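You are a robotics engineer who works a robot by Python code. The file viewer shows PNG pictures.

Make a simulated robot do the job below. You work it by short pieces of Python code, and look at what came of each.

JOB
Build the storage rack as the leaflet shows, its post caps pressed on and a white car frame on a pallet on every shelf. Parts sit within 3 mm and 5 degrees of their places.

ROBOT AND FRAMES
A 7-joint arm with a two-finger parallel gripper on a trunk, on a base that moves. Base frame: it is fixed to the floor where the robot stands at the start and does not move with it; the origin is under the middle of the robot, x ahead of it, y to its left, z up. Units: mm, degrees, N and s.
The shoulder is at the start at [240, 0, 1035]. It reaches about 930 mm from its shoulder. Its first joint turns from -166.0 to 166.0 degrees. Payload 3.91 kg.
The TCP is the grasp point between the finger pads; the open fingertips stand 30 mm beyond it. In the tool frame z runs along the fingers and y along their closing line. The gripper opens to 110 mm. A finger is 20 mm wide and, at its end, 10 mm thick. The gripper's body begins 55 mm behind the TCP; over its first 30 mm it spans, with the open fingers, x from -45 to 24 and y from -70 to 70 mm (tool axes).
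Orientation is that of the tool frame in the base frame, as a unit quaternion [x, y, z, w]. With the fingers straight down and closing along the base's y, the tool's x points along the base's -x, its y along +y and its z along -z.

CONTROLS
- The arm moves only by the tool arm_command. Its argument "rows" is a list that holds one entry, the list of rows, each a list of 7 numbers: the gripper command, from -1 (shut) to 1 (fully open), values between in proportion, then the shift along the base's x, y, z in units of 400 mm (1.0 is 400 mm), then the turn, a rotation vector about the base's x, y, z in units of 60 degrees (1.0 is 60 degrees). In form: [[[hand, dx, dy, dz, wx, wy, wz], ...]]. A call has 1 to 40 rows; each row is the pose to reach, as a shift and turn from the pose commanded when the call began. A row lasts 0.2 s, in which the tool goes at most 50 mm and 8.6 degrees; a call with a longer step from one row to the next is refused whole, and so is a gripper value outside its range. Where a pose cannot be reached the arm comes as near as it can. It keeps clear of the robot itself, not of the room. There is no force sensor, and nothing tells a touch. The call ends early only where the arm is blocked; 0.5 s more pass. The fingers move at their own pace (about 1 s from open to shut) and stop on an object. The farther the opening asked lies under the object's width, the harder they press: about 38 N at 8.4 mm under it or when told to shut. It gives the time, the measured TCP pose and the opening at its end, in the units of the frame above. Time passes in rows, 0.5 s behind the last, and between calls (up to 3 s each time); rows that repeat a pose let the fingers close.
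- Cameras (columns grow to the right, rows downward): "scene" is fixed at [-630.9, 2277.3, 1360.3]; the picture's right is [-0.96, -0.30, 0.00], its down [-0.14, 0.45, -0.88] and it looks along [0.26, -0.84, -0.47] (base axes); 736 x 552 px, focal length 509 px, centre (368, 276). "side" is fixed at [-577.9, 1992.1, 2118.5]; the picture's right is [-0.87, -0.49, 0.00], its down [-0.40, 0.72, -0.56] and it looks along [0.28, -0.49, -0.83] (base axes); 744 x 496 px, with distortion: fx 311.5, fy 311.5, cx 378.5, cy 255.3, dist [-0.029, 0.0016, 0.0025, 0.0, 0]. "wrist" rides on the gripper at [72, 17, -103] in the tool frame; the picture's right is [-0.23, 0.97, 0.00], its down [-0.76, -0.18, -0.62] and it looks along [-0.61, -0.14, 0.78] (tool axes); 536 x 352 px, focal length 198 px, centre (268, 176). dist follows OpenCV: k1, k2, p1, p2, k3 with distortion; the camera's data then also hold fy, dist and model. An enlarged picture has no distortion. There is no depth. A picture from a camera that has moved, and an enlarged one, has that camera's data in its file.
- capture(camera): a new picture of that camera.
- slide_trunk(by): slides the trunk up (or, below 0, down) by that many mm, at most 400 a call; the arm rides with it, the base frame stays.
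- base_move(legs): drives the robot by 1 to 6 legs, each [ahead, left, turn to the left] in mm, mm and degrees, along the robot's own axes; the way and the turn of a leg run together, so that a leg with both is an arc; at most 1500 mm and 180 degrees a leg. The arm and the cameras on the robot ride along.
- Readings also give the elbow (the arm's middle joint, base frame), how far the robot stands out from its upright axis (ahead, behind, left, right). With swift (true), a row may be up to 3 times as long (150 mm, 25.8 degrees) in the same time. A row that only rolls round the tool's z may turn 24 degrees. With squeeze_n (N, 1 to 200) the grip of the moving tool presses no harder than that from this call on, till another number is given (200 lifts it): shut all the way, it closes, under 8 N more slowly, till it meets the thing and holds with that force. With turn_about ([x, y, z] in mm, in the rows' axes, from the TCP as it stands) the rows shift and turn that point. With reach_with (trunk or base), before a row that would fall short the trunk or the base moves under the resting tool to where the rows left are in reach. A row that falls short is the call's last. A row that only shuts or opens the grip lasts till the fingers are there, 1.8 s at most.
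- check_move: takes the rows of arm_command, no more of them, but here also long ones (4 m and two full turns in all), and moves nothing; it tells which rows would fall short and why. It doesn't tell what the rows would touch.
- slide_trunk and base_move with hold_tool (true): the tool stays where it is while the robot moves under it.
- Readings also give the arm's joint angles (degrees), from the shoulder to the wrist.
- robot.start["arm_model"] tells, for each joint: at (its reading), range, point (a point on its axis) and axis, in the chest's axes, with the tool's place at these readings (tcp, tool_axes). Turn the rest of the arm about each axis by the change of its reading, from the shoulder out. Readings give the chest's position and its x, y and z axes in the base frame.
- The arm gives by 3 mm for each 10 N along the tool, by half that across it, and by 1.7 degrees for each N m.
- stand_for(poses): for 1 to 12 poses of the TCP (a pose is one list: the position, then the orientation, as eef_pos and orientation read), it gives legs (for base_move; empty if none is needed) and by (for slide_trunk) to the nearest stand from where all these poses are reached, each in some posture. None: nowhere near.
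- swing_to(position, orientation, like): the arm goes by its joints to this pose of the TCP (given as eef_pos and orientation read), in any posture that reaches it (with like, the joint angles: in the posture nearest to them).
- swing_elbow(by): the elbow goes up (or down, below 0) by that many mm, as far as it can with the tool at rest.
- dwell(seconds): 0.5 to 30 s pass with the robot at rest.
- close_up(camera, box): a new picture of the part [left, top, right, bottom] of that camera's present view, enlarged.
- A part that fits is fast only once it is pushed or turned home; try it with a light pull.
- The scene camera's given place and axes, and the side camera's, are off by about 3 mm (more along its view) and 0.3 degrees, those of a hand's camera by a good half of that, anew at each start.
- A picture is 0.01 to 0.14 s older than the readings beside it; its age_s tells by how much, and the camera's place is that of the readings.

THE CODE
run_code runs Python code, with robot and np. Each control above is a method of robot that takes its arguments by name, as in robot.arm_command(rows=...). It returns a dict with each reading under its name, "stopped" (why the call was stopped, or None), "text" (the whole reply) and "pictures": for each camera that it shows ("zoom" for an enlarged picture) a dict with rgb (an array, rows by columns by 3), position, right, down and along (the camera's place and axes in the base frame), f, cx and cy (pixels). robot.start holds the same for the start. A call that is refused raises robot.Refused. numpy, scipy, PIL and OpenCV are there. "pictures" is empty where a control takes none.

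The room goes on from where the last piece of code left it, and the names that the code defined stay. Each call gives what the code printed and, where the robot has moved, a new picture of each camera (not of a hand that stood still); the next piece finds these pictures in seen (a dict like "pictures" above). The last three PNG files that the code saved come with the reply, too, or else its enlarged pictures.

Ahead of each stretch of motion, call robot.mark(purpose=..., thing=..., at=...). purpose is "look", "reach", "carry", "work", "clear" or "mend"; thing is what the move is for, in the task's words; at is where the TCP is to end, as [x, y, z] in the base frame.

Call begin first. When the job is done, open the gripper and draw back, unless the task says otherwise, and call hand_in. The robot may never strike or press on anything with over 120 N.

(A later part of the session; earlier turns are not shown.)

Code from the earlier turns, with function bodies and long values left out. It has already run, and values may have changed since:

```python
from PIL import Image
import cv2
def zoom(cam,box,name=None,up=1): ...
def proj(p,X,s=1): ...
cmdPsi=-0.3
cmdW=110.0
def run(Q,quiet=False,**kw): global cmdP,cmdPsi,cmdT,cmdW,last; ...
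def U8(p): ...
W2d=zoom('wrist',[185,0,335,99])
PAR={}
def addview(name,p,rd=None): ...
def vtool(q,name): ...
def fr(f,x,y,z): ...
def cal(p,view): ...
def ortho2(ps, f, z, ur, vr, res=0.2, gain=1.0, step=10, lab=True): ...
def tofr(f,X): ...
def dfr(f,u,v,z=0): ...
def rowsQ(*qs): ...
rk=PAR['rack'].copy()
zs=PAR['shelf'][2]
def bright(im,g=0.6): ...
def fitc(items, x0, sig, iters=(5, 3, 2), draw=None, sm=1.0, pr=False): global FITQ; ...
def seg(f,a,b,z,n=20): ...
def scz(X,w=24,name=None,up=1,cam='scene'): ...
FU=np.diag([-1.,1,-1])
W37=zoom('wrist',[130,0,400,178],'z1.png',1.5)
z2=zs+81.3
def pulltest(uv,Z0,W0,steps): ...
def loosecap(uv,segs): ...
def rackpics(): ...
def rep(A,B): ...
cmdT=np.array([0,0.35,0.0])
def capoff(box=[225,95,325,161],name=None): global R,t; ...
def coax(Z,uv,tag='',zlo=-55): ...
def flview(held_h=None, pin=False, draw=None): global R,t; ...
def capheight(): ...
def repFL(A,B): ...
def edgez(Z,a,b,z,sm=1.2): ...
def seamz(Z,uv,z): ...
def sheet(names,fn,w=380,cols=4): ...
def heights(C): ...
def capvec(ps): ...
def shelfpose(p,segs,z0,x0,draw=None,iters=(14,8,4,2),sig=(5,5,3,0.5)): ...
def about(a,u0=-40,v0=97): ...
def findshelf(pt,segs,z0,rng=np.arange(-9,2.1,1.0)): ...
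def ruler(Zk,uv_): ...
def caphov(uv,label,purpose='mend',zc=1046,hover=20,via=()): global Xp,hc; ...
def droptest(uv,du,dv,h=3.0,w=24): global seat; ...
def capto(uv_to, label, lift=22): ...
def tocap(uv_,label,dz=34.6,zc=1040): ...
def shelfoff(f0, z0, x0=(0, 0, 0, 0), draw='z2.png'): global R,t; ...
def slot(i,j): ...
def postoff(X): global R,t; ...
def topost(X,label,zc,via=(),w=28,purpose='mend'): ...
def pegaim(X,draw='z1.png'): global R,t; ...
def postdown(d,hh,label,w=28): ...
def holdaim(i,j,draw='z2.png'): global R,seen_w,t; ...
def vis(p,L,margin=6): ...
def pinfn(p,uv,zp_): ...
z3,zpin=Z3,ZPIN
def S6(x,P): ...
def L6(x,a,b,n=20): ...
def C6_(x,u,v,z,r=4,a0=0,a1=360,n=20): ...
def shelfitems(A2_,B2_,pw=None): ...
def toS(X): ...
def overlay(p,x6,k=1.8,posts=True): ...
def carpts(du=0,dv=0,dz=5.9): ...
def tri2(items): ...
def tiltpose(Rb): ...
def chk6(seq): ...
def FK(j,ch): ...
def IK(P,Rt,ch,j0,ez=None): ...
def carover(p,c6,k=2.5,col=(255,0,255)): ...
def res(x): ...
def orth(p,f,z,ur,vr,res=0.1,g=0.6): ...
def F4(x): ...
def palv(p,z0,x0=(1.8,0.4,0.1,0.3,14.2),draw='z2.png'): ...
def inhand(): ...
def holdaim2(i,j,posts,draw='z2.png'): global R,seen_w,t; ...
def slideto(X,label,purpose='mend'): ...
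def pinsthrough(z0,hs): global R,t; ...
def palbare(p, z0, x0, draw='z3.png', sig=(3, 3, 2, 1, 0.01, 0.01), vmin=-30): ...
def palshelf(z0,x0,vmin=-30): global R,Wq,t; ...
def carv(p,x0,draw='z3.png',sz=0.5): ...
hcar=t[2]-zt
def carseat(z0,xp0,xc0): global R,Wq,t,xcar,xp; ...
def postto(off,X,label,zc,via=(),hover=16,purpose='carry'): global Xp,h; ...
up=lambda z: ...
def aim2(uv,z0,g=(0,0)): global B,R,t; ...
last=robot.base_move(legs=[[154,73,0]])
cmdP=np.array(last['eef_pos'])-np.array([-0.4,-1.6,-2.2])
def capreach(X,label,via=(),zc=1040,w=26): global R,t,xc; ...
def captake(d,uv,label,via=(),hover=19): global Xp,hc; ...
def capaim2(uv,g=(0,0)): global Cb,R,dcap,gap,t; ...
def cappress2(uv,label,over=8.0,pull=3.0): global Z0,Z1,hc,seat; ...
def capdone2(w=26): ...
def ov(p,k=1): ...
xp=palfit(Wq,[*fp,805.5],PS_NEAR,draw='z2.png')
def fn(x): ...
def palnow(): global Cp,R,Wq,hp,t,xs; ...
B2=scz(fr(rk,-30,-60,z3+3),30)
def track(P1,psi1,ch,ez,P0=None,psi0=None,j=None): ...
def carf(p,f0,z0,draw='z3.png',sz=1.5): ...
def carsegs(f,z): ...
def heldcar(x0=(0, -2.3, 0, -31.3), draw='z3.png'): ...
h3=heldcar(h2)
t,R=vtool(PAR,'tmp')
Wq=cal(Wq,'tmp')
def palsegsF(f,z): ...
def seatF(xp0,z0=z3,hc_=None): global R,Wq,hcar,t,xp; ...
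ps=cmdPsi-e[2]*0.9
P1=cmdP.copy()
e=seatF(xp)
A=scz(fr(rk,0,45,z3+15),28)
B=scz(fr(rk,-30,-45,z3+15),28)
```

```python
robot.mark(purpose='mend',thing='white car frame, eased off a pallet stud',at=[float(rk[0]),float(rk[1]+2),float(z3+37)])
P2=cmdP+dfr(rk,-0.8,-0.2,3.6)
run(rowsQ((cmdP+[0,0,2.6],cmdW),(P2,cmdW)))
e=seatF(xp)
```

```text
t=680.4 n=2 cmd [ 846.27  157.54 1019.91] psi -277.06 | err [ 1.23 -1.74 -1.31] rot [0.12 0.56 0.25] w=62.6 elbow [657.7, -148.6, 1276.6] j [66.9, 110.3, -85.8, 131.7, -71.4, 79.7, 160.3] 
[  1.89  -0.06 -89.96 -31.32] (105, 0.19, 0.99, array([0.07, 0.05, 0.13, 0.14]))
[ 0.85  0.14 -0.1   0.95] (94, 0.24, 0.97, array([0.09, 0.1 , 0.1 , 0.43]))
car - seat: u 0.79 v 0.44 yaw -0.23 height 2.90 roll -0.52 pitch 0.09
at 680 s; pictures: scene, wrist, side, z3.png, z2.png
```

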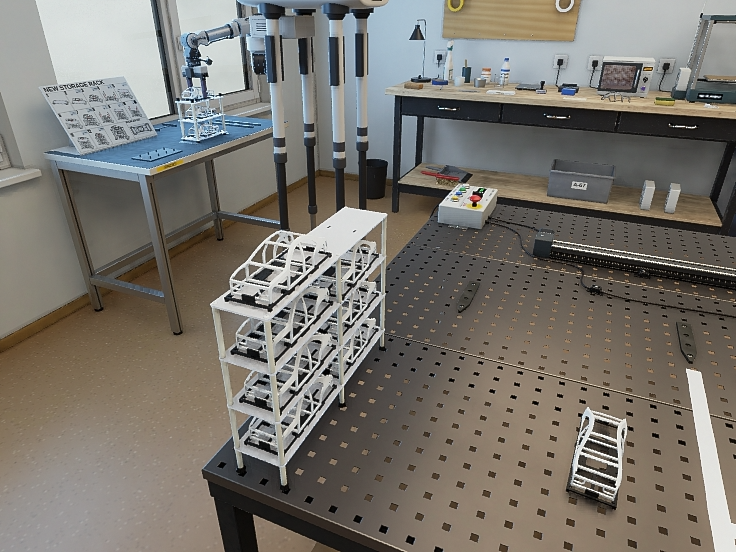

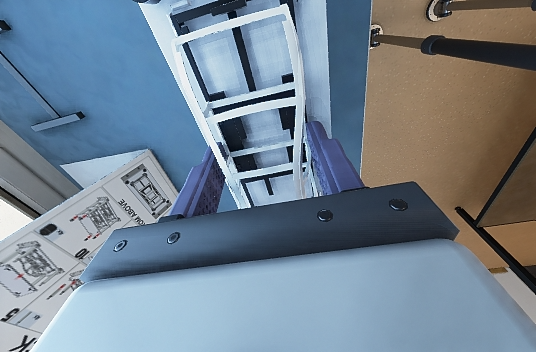

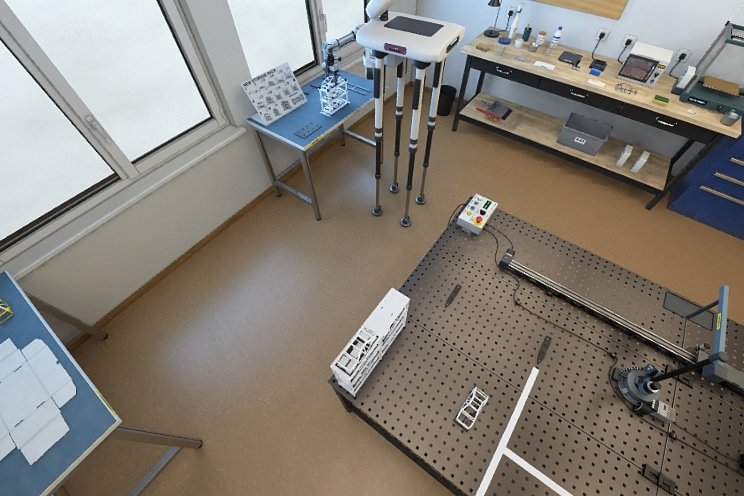

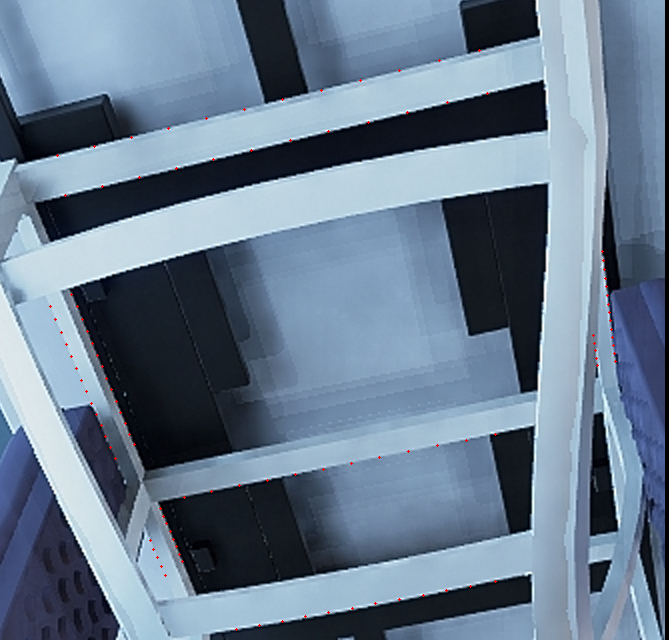

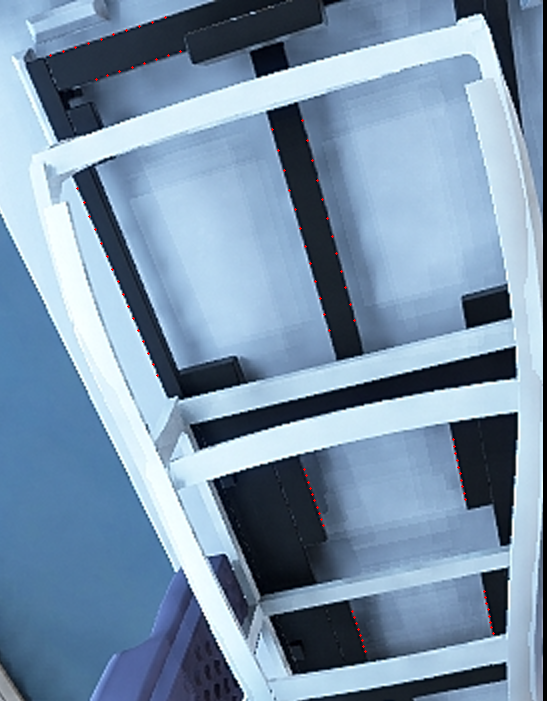

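```python
run(rowsQ((cmdP+dfr(rk,-0.2,0,1.2),cmdW)))
e=seatF(xp)
```

```text
t=680.9 n=1 cmd [ 846.07  157.56 1021.11] psi -277.06 | err [-0.87 -1.36 -1.51] rot [0.02 0.32 0.25] w=62.6 elbow [659.1, -150.6, 1277.4] j [67.1, 110.5, -85.4, 132.0, -71.3, 79.8, 160.4] 
[  1.89  -0.06 -89.96 -31.31] (105, 0.19, 0.99, array([0.07, 0.05, 0.13, 0.14]))
[ 0.29  0.69 -0.23  0.2 ] (94, 0.25, 0.98, array([0.09, 0.1 , 0.11, 0.4 ]))
car - seat: u -0.49 v 0.28 yaw -0.12 height 4.71 roll -0.31 pitch 0.01
at 681 s; pictures: scene, wrist, side, z3.png, z2.png
```

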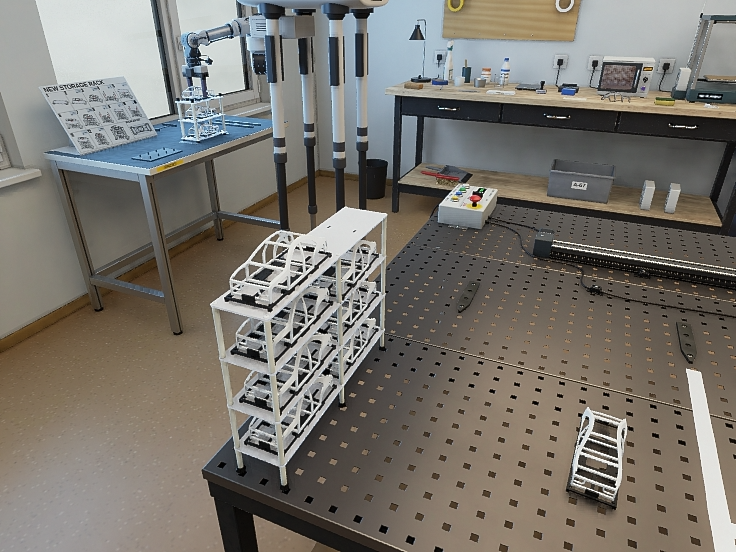

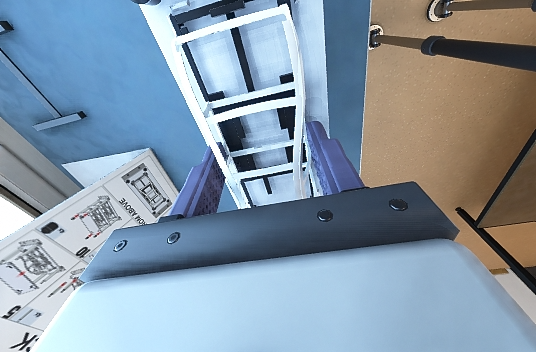

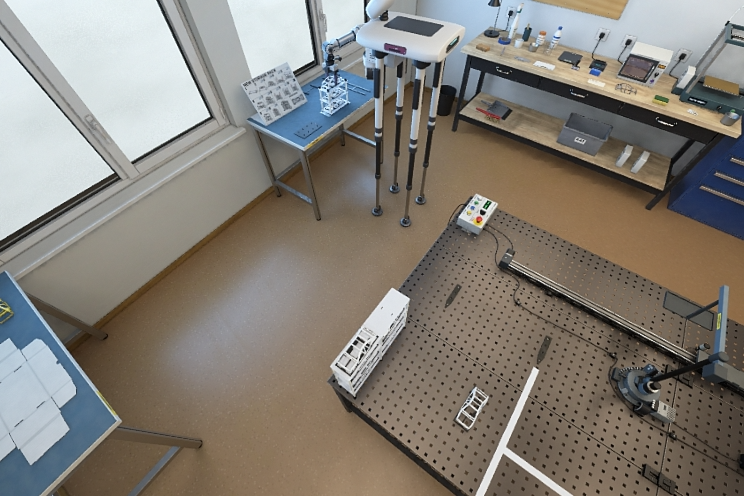

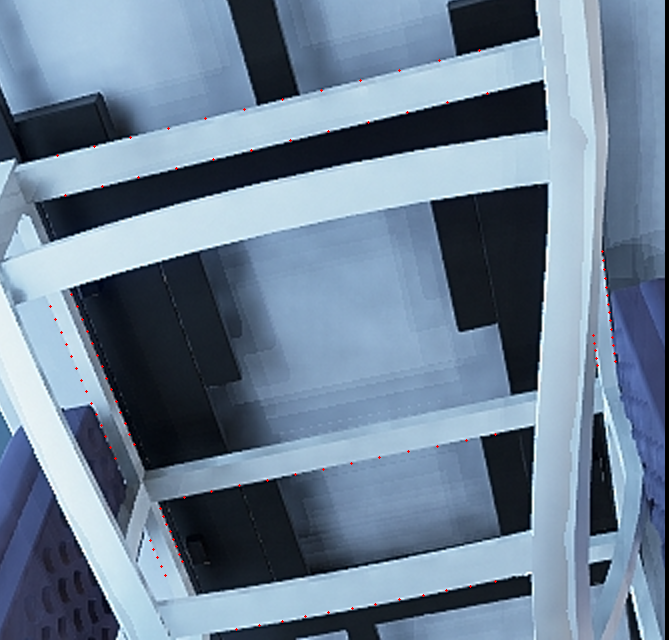

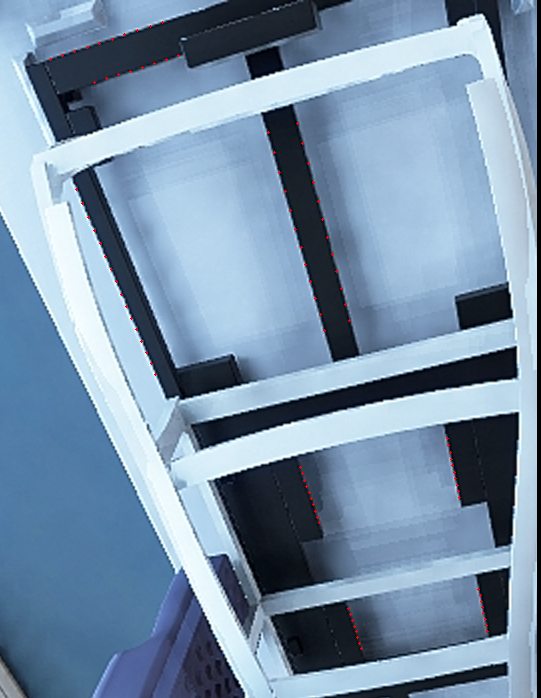

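```python
robot.mark(purpose='carry',thing='white car frame, onto the top pallet',at=[float(rk[0]),float(rk[1]+2),float(z3+37)])
P1=cmdP.copy()
run(rowsQ((P1+dfr(rk,0.1,0,-1.2),cmdW),(P1+dfr(rk,0.1,0,-2.2),cmdW)))
e=seatF(xp)
if abs(e[0])<0.3:
    P1=cmdP.copy(); run(rowsQ((P1+[0,0,-1.2],cmdW),(P1+[0,0,-max(e[3]-0.2,1.5)],cmdW))); e=seatF(xp)
A=scz(fr(rk,0,45,z3+15),28); B=scz(fr(rk,-30,-45,z3+15),28); Image.fromarray(bright(np.hstack([U8(A),U8(B)]),0.8)).save('z1.png')
```

```text
t=681.8 n=2 cmd [ 846.17  157.55 1018.91] psi -277.06 | err [-0.47 -0.85 -0.41] rot [-0.07  0.25  0.25] w=62.6 elbow [658.3, -149.0, 1279.6] j [67.0, 110.4, -85.7, 132.1, -71.6, 79.6, 160.6] 
[  1.9   -0.06 -89.96 -31.33] (106, 0.19, 0.99, array([0.07, 0.05, 0.13, 0.14]))
[ 0.67  1.21 -0.23  0.03] (94, 0.25, 0.97, array([0.09, 0.1 , 0.11, 0.43]))
car - seat: u -0.41 v 0.47 yaw -0.14 height 2.76 roll -0.23 pitch -0.05
at 682 s; pictures: scene, wrist, side, z3.png, z2.png, z1.png
```

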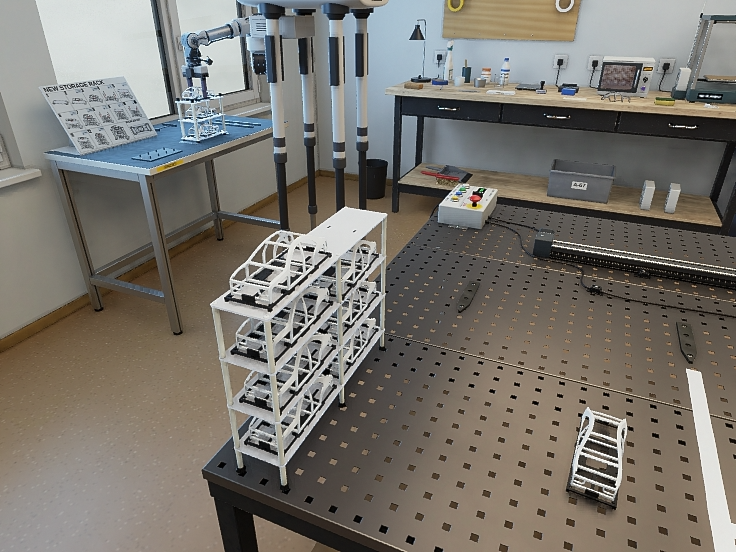

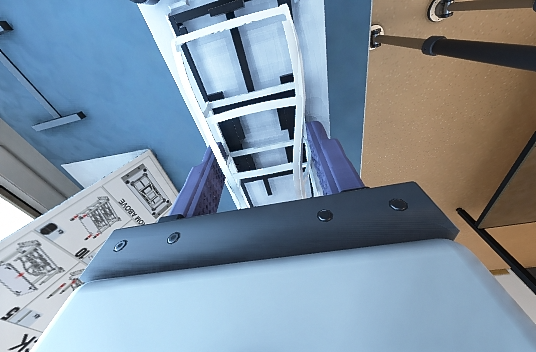

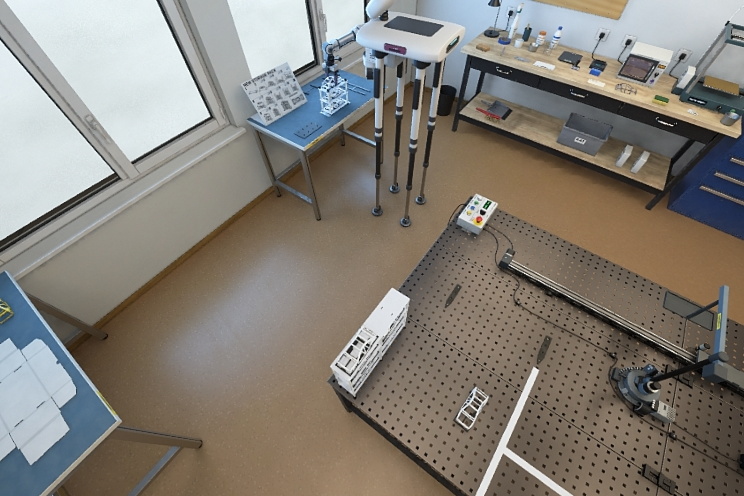

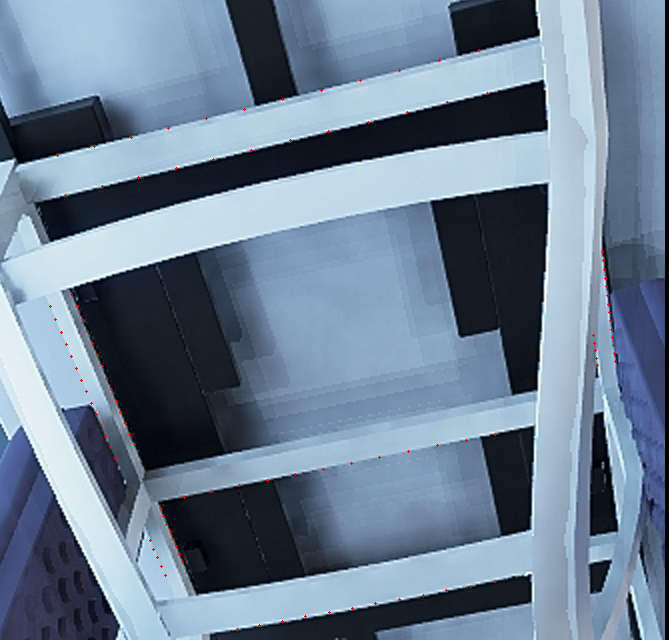

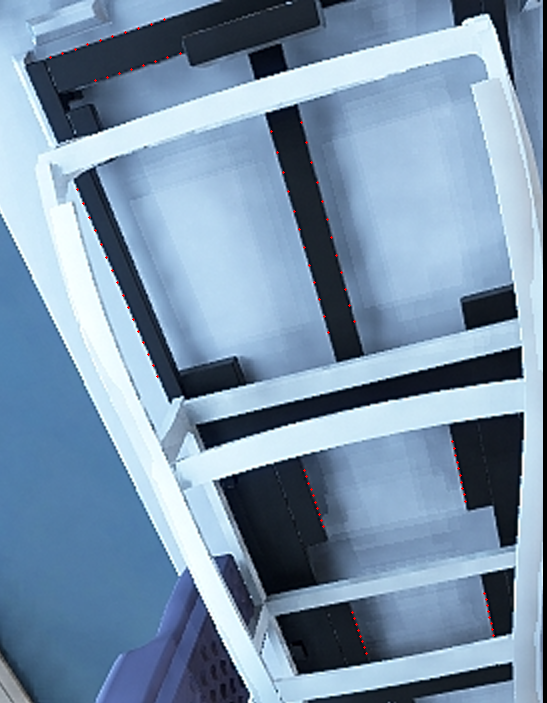

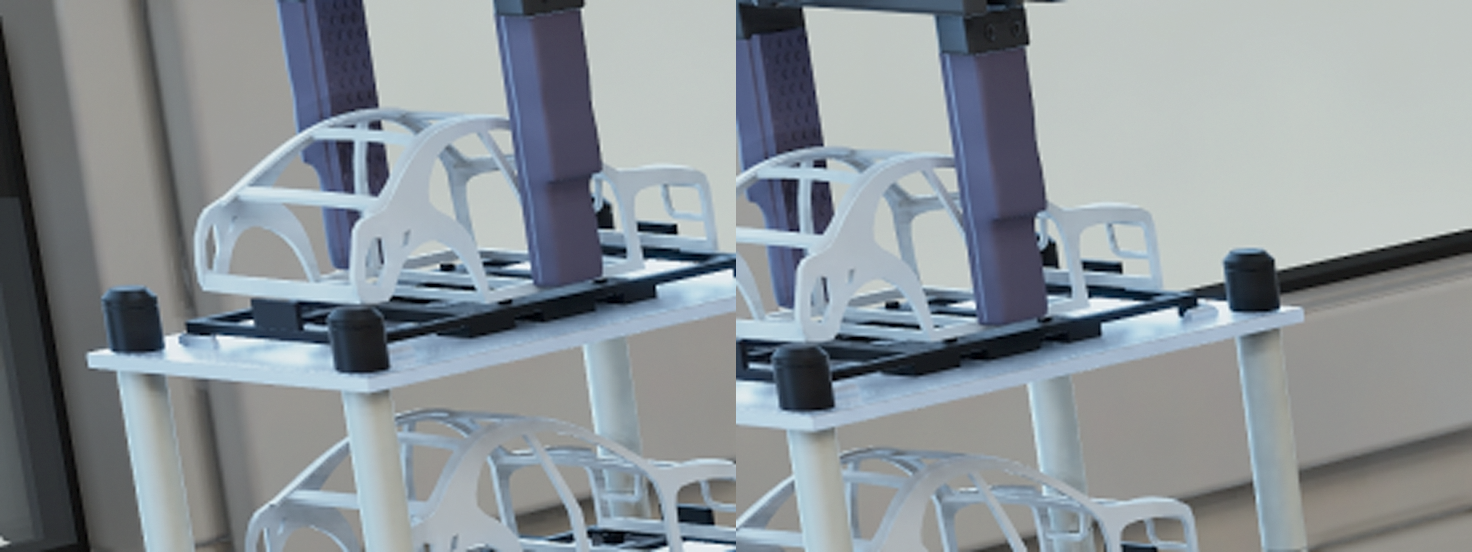

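```python
P1=cmdP.copy()
run(rowsQ((P1+dfr(rk,0.38,0,0),cmdW),(P1+dfr(rk,0.38,0,-0.6),cmdW),(P1+dfr(rk,0.38,0,-1.4),cmdW),(P1+dfr(rk,0.38,0,-2.3),cmdW)))
e=seatF(xp)
A=scz(fr(rk,0,45,z3+15),28); B=scz(fr(rk,-30,-45,z3+15),28); Image.fromarray(bright(np.hstack([U8(A),U8(B)]),0.8)).save('z1.png')
```

```text
t=682.8 n=4 cmd [ 846.55  157.51 1016.61] psi -277.06 | err [-0.25 -2.11  0.59] rot [-0.08  0.09  0.25] w=62.6 elbow [661.2, -147.9, 1277.9] j [66.9, 110.5, -85.9, 131.9, -71.8, 79.5, 160.5] 
[  1.91  -0.06 -89.95 -31.31] (106, 0.19, 0.98, array([0.07, 0.05, 0.13, 0.14]))
[ 1.64  0.1  -0.27 -0.6 ] (94, 0.28, 0.99, array([0.1 , 0.1 , 0.12, 0.45]))
car - seat: u -0.39 v 0.42 yaw -0.13 height 2.48 roll -0.09 pitch -0.1
at 683 s; pictures: scene, wrist, side, z3.png, z2.png, z1.png
```

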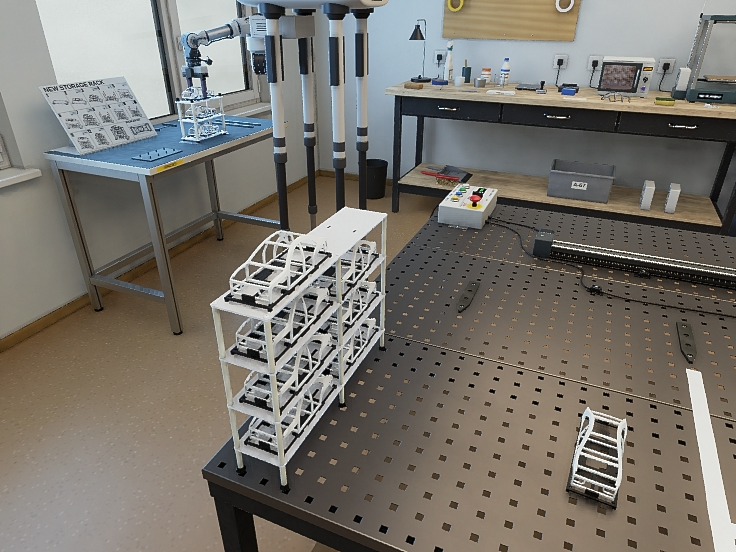

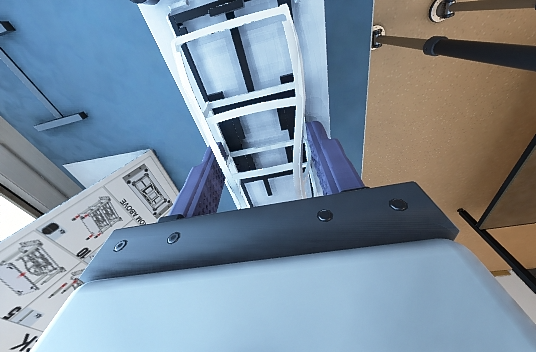

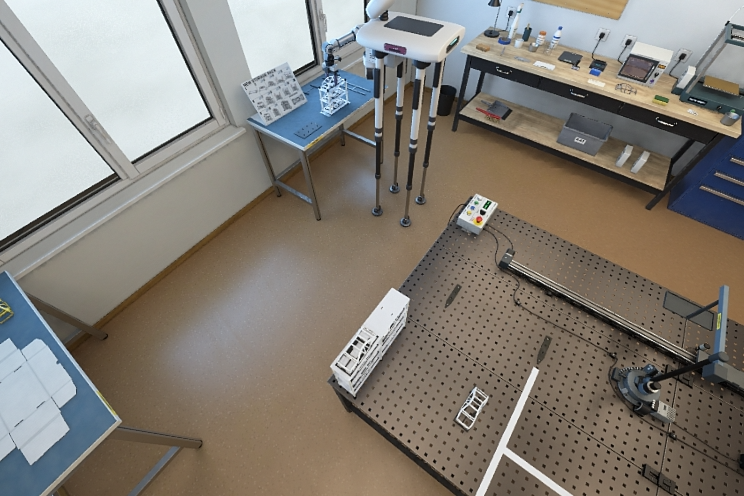

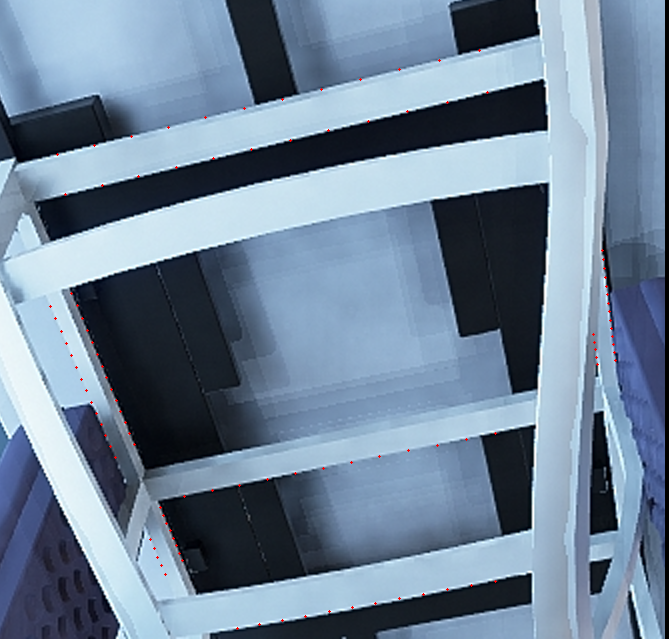

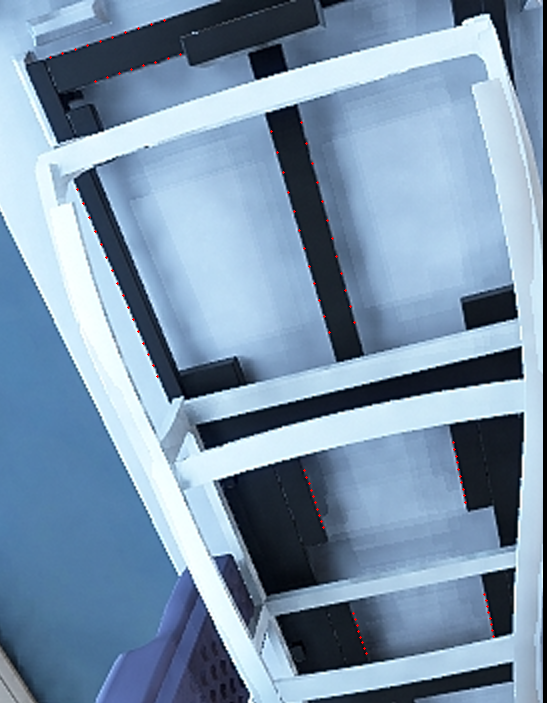

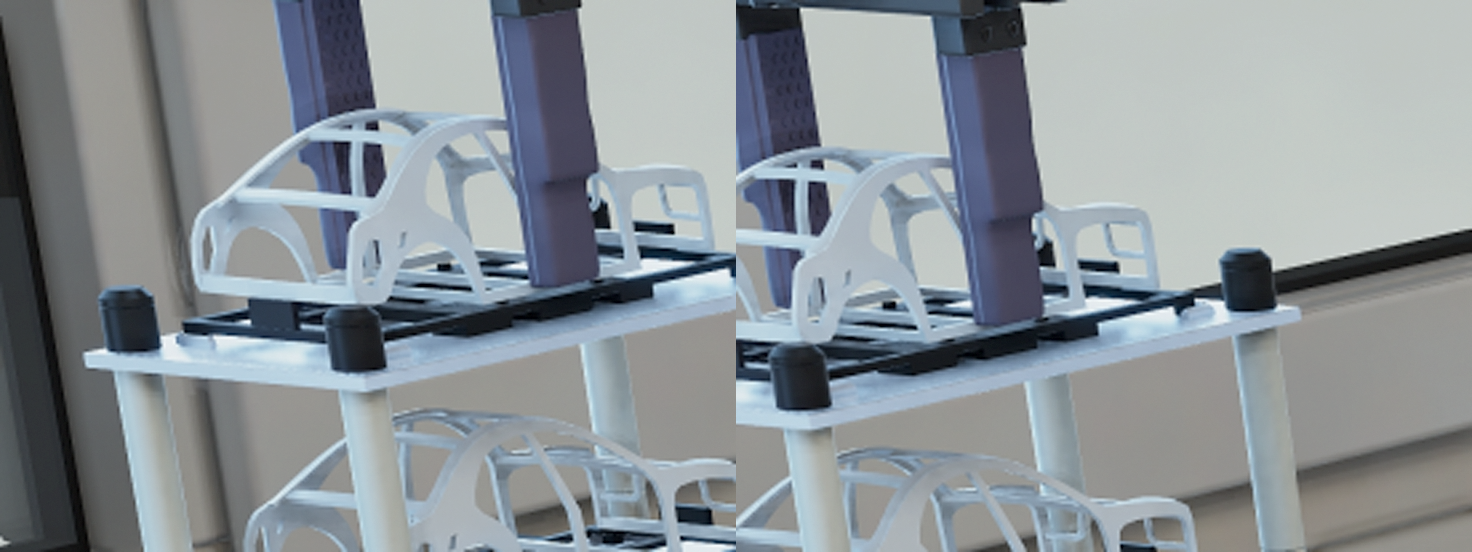

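```python
def cmpv(X,w=12,cam='scene'):
    out=[]
    for z0 in (z3,z2):
        p=scz(fr(rk,X[0],X[1],z0+X[2]),w,cam=cam); out.append(bright(U8(p),0.7))
    return np.hstack(out)
Image.fromarray(np.vstack([cmpv((-31,25,8))[100:450],cmpv((-31,-40,8))[100:450],cmpv((0,80,10))[100:450]])).save('z1.png')
W4=cal(zoom('wrist',[225,140,255,175]),'tmp'); W5=cal(zoom('wrist',[285,130,315,165]),'tmp'); W6=cal(zoom('wrist',[205,100,235,135]),'tmp')
Image.fromarray(np.hstack([bright(U8(w),0.45) for w in (W6,W4,W5)])).resize((1500,int(1500*U8(W4).shape[0]/(3*U8(W4).shape[1])))).save('z2.png')
```

```text
at 683 s; pictures: z1.png, z2.png
```

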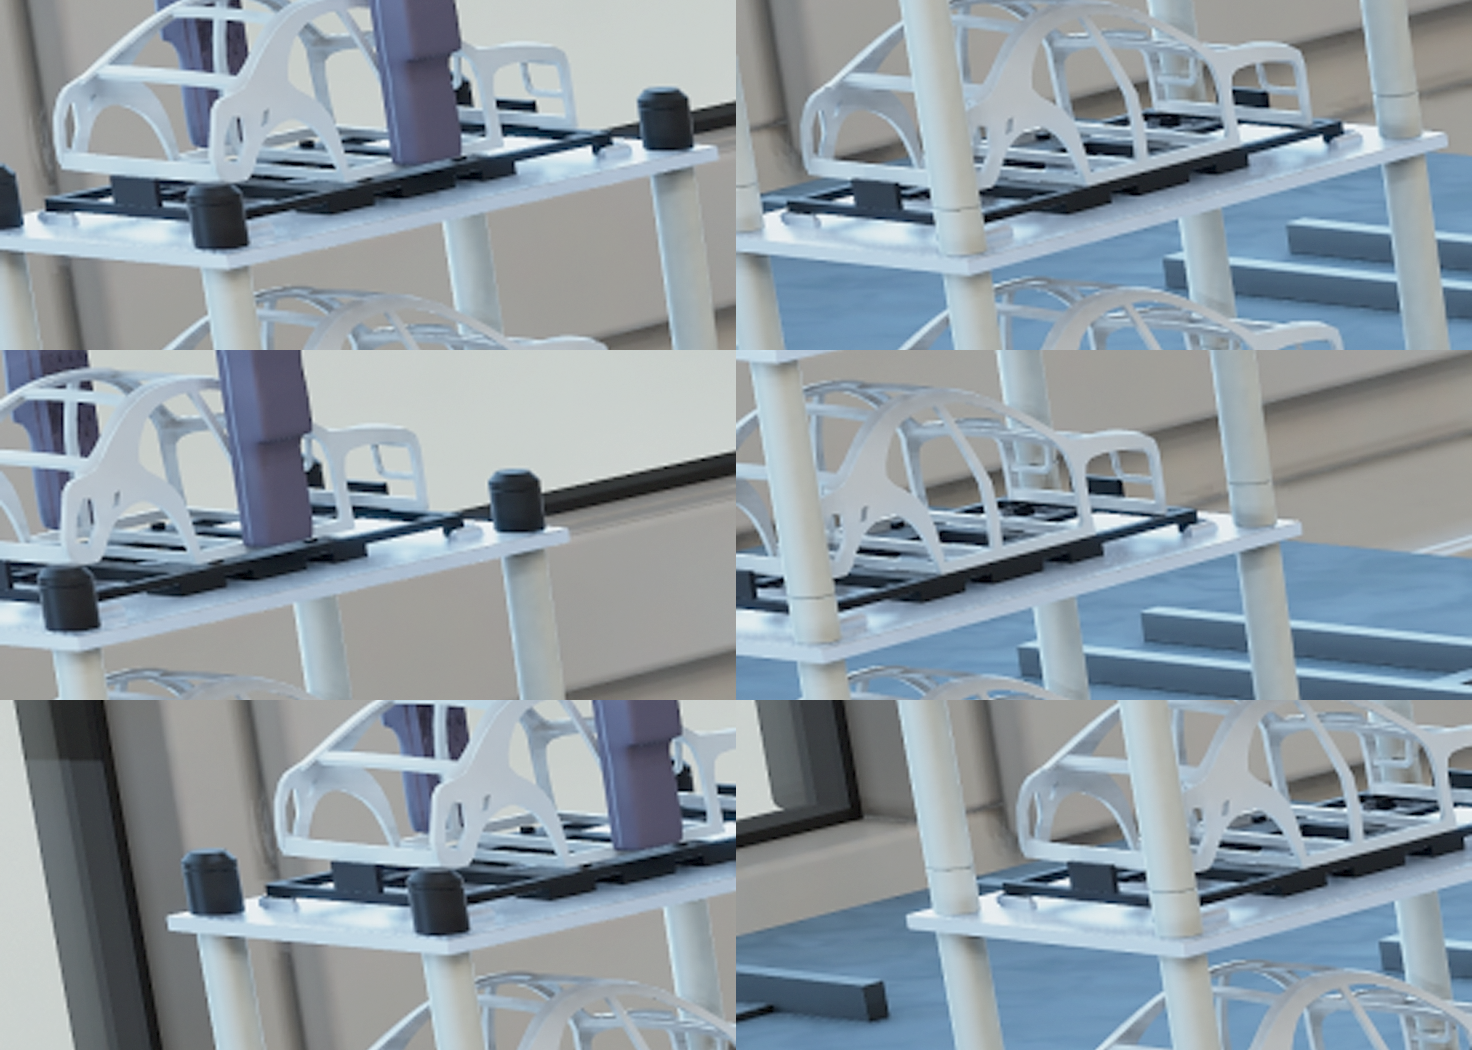

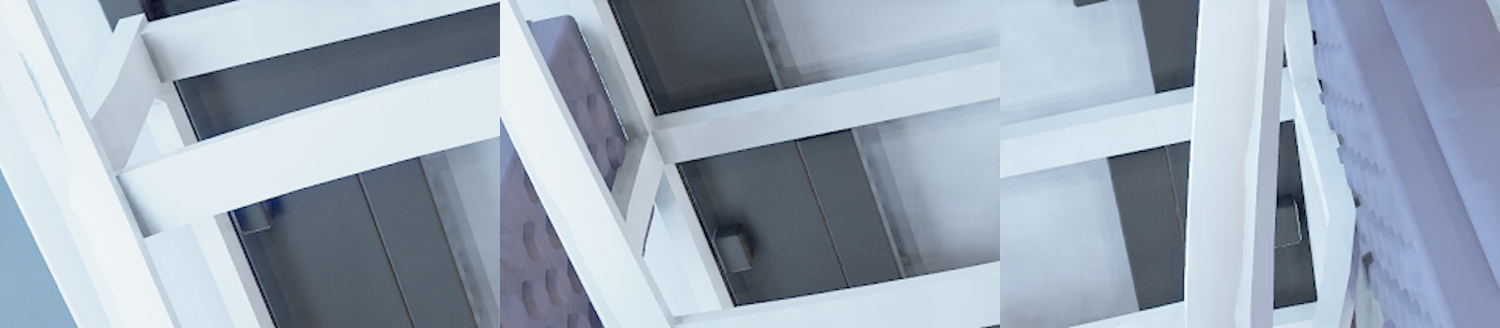

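```python
Cc=t+R@FU@np.array([h3[0],h3[1],h3[3]]); fP=F4(xp)
def og(p,ur,vr,z):
    o=bright(ortho2([p],fP,z,ur,vr,0.02,lab=False),0.55).copy()
    for u in range(ur[0],ur[1]+1):
        r=int((ur[1]-u)/0.02); cv2.putText(o,str(u),(2,r+4),0,0.4,(255,0,0),1); cv2.line(o,(28,r),(45,r),(255,0,0),1); cv2.line(o,(o.shape[1]-20,r),(o.shape[1],r),(255,0,0),1)
    return o
Image.fromarray(np.hstack([og(W6,(24,34),(-25,-16),Cc[2]),og(W4,(24,34),(15,24),Cc[2]),og(W5,(-34,-24),(15,24),Cc[2])])).save('z1.png')
```

```text
at 683 s; pictures: z1.png
```

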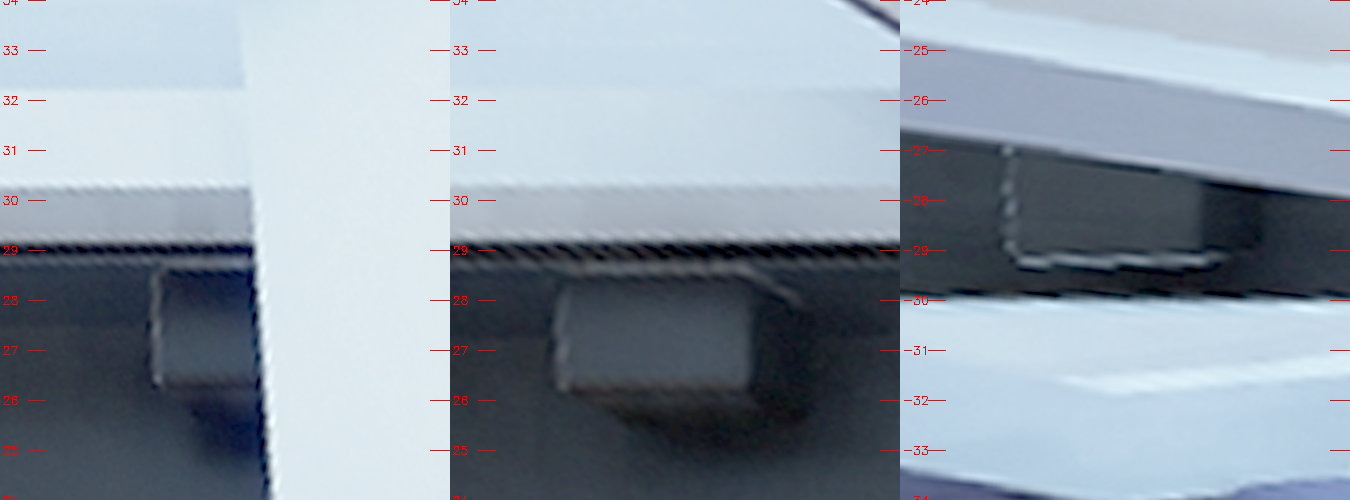

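```python
def vortho(p,u,vr,zr,res=0.1,z0=0,g=0.6):
    vs=np.arange(vr[1],vr[0],-res)-res/2; zs_=np.arange(zr[1],zr[0],-res)-res/2
    V,Z=np.meshgrid(vs,zs_); c,s=np.cos(np.radians(rk[2])),np.sin(np.radians(rk[2]))
    pts=np.stack([rk[0]+c*u-s*V,rk[1]+s*u+c*V,Z+z0],-1); uv=proj(p,pts)
    o=bright(cv2.remap(U8(p),(uv[...,0]-0.5).astype(np.float32),(uv[...,1]-0.5).astype(np.float32),cv2.INTER_CUBIC),g).copy()
    for z in range(zr[0],zr[1]+1,2):
        r=int((zr[1]-z)/res); cv2.putText(o,str(z),(2,r+4),0,0.35,(255,0,0),1)
        for v in range(vr[0],vr[1]+1,20): cv2.line(o,(int((vr[1]-v)/res)-4,r),(int((vr[1]-v)/res)+4,r),(255,0,0),1)
    return o
ims=[]
for z0 in (z3,z2,zs):
    p=scz(fr(rk,-31,0,z0+8),40); ims.append(vortho(p,-31.7,(-80,80),(-2,22),0.1,z0))
Image.fromarray(np.vstack(ims)).save('z1.png')
def uortho(p,v,ur,zr,res=0.1,z0=0,g=0.6):
    us=np.arange(ur[1],ur[0],-res)-res/2; zs_=np.arange(zr[1],zr[0],-res)-res/2
    U,Z=np.meshgrid(us,zs_); c,s=np.cos(np.radians(rk[2])),np.sin(np.radians(rk[2]))
    pts=np.stack([rk[0]+c*U-s*v,rk[1]+s*U+c*v,Z+z0],-1); uv=proj(p,pts)
    o=bright(cv2.remap(U8(p),(uv[...,0]-0.5).astype(np.float32),(uv[...,1]-0.5).astype(np.float32),cv2.INTER_CUBIC),g).copy()
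    for z in range(zr[0],zr[1]+1,2):
        r=int((zr[1]-z)/res); cv2.putText(o,str(z),(2,r+4),0,0.35,(255,0,0),1)
        for u in range(ur[0],ur[1]+1,20): cv2.line(o,(int((ur[1]-u)/res)-4,r),(int((ur[1]-u)/res)+4,r),(255,0,0),1)
    return o
ims=[]
for z0 in (z3,z2,zs):
    p=scz(fr(rk,0,80,z0+10),30); ims.append(uortho(p,80,(-40,40),(0,26),0.08,z0))
Image.fromarray(np.vstack(ims)).save('z2.png')
```

```text
at 683 s; pictures: z1.png, z2.png
```

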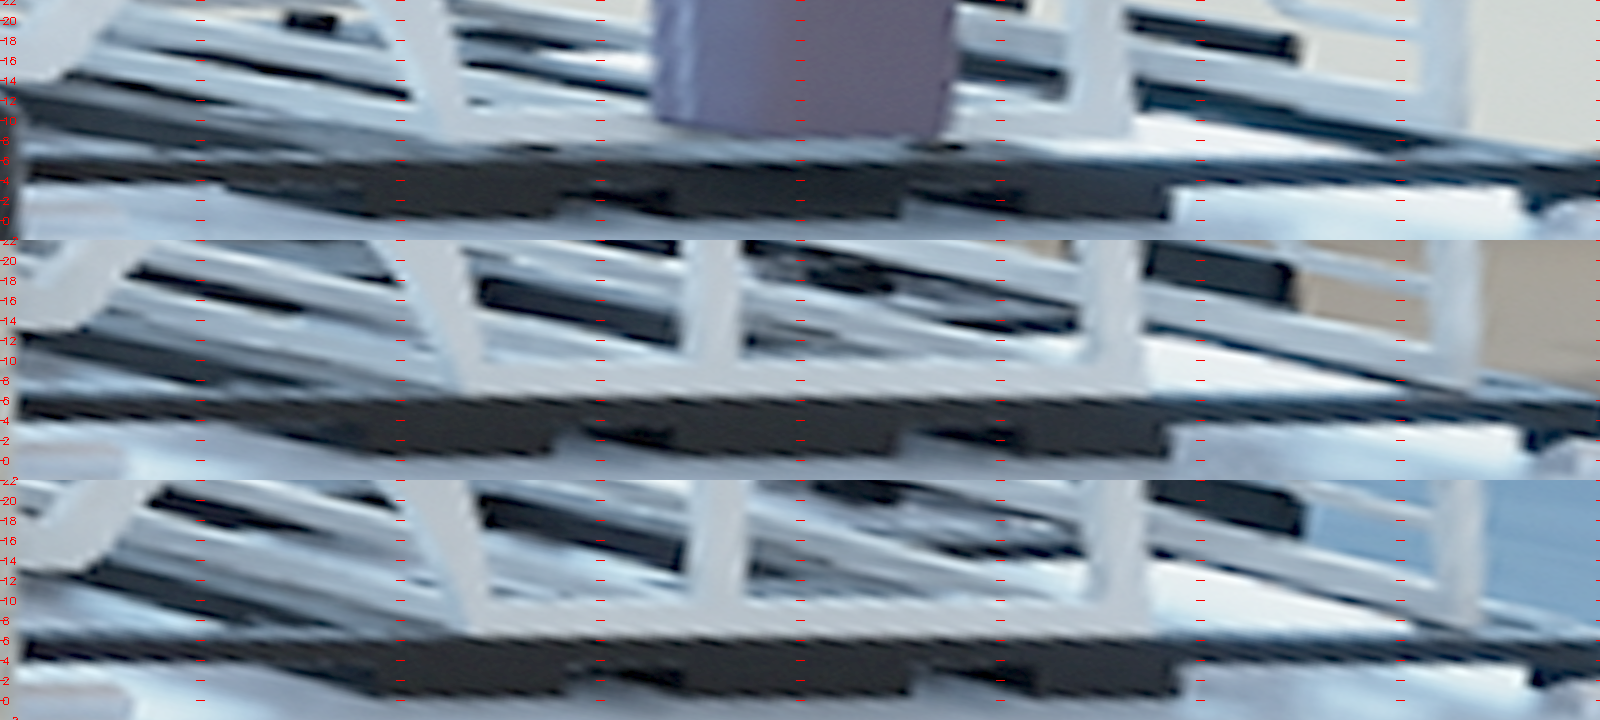

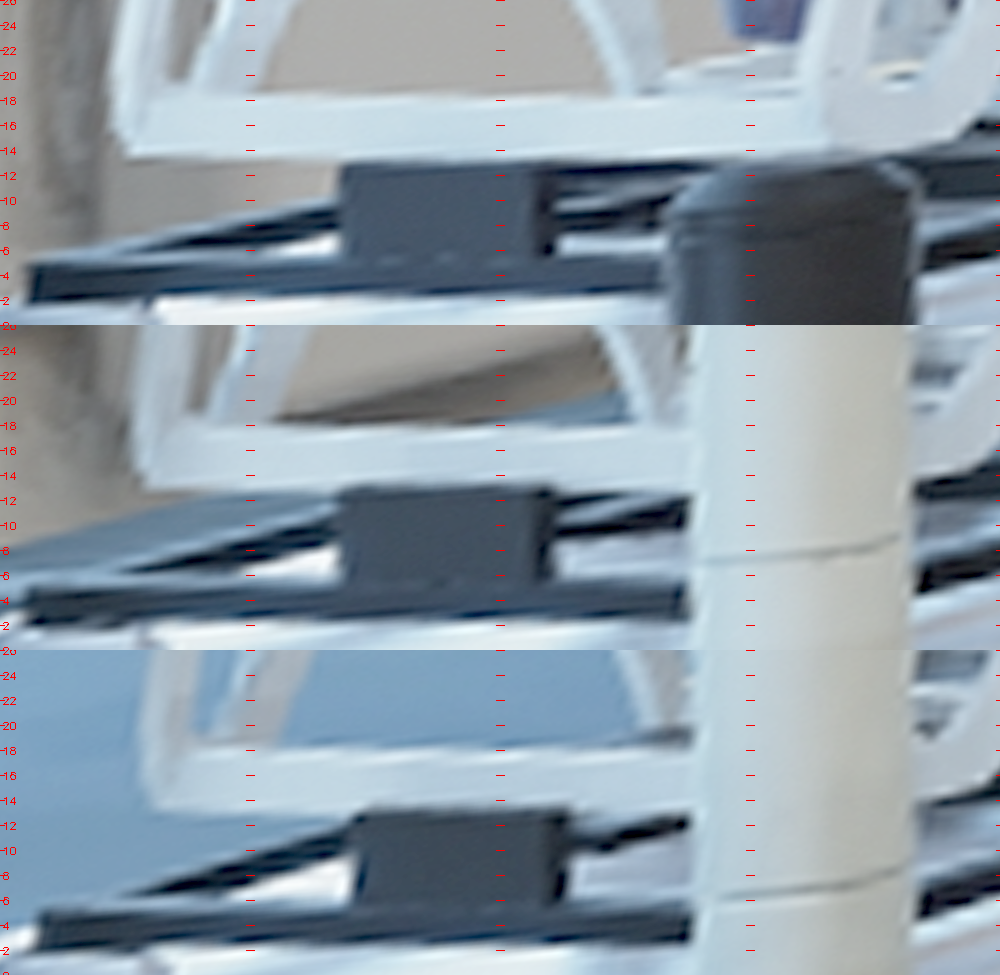

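```python
pics={k:v for k,v in globals().items() if isinstance(v,dict) and 'rgb' in v and 'position' in v}
cands=[]
for k,p in pics.items():
    pos=np.array(p['position'])
    if pos[0]<0: continue
    for nm,f in (('pal3',PAR['pal3']),('pal2',PAR['pal2']),('pal1',[1025.7,579.7,-5])):
        X=fr(f,-73,0,806); uv=proj(p,X); h,w=U8(p).shape[:2]; dz=np.dot(X-pos,p['along'])
        if dz>0 and 0<uv[0]<w and 0<uv[1]<h: cands.append((round(dz/p['f'],3),k,nm))
print(sorted(cands)[:20])
Image.fromarray(np.vstack([vortho(B2,-29,(-90,-50),(0,20),0.05,z3),vortho(B2,29,(-90,-50),(0,20),0.05,z3)])).save('z1.png')
Image.fromarray(cv2.resize(bright(U8(B2),0.55)[190:330,200:520],None,fx=4,fy=4,interpolation=cv2.INTER_CUBIC)).save('z2.png')
zoom('scene',[555,400,645,515],'z3.png',1.5);
```

```text
[(np.float64(0.208), 'W2d', 'pal3'), (np.float64(0.261), 'W3a', 'pal3'), (np.float64(0.261), 'W4a', 'pal3'), (np.float64(0.263), 'W37', 'pal2'), (np.float64(0.328), 'W2c', 'pal2'), (np.float64(0.331), 'W2a', 'pal3'), (np.float64(0.353), 'W36', 'pal1'), (np.float64(0.37), 'W36', 'pal2'), (np.float64(0.679), 'W1b', 'pal1'), (np.float64(0.681), 'W1b', 'pal2'), (np.float64(0.692), 'W1a', 'pal3'), (np.float64(0.77), 'seen_w', 'pal2'), (np.float64(0.823), 'pt', 'pal3'), (np.float64(0.962), 'W42', 'pal3'), (np.float64(1.013), 'Wq', 'pal3'), (np.float64(1.392), 'seen_w', 'pal3')]
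at 683 s; pictures: z1.png, z2.png, z3.png
```

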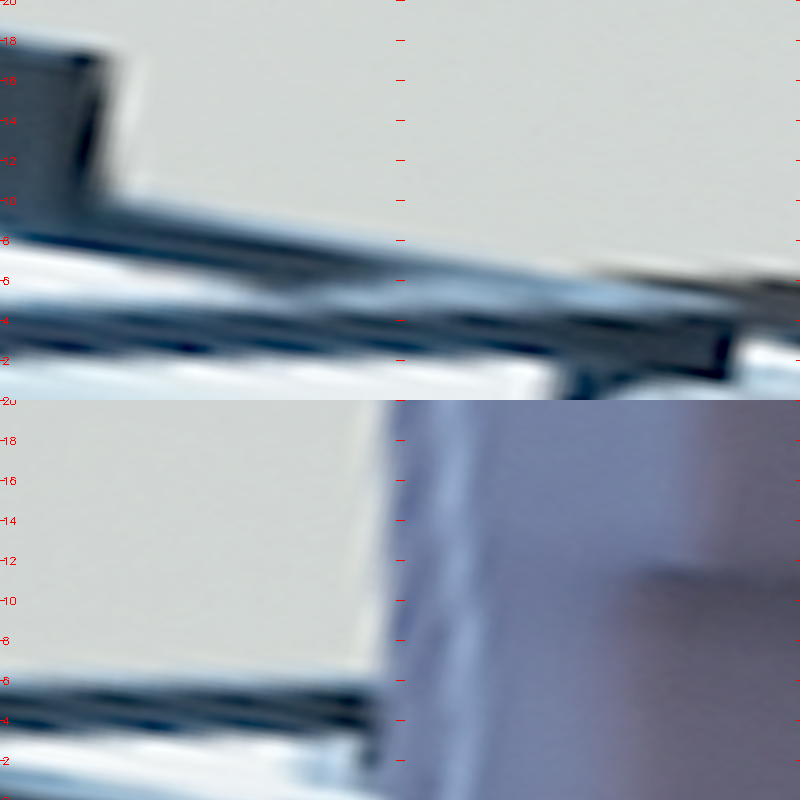

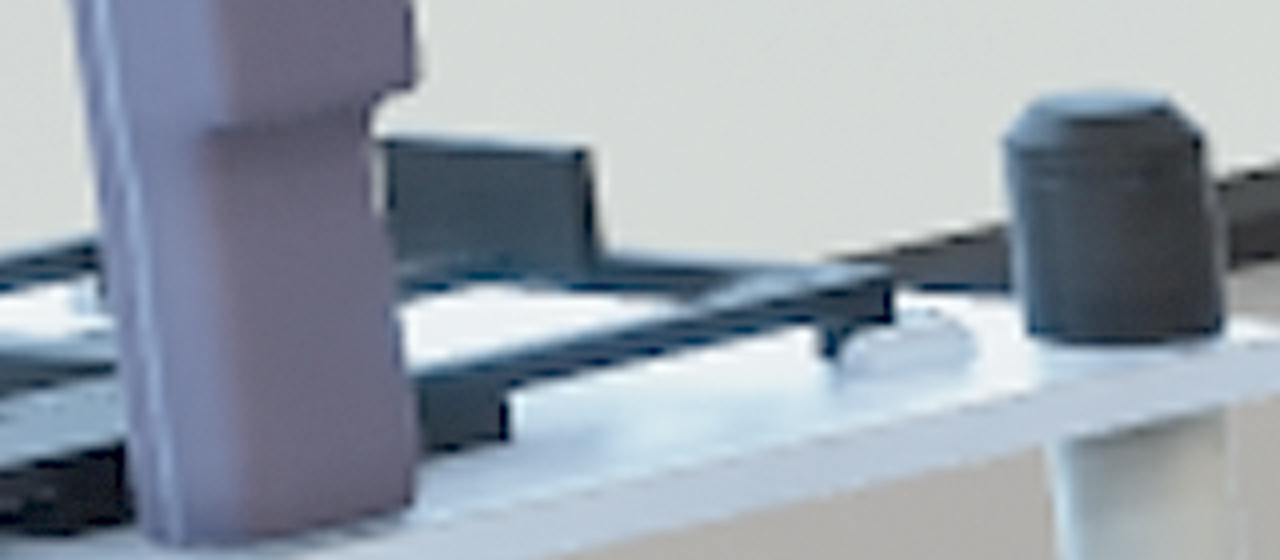

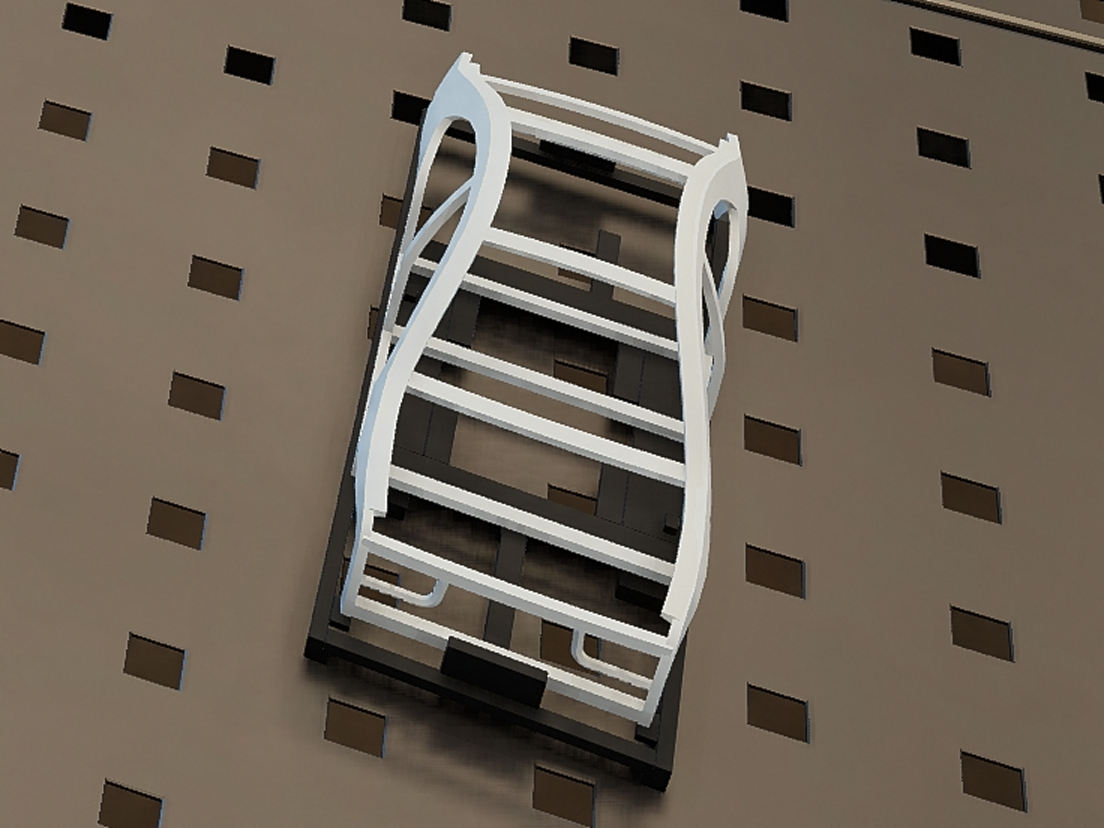

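```python
f3=np.array(PAR['pal3']); f2=np.array(PAR['pal2'])
a=bright(ortho2([W2d],[f3[0],f3[1],f3[2]+90],806,(-40,40),(-90,90),0.11,lab=False),0.45)
b=bright(ortho2([W37],[f2[0],f2[1],f2[2]+90],806,(-40,40),(-90,90),0.11,lab=False),0.45)
Image.fromarray(np.vstack([a,b])).save('z1.png')
Z=zoom('wrist',[190,0,300,60],None); Image.fromarray(cv2.resize(bright(U8(Z),0.5),None,fx=2.5,fy=2.5,interpolation=cv2.INTER_CUBIC)).save('z2.png')
Zs=scz(fr(rk,0,75,z3+10),30,cam='side'); Zm=scz(fr(rk,0,75,z2+10),30,cam='side'); Image.fromarray(np.hstack([bright(U8(Zs),0.7),bright(U8(Zm),0.7)])).save('z3.png')
```

```text
at 683 s; pictures: z1.png, z2.png, z3.png
```

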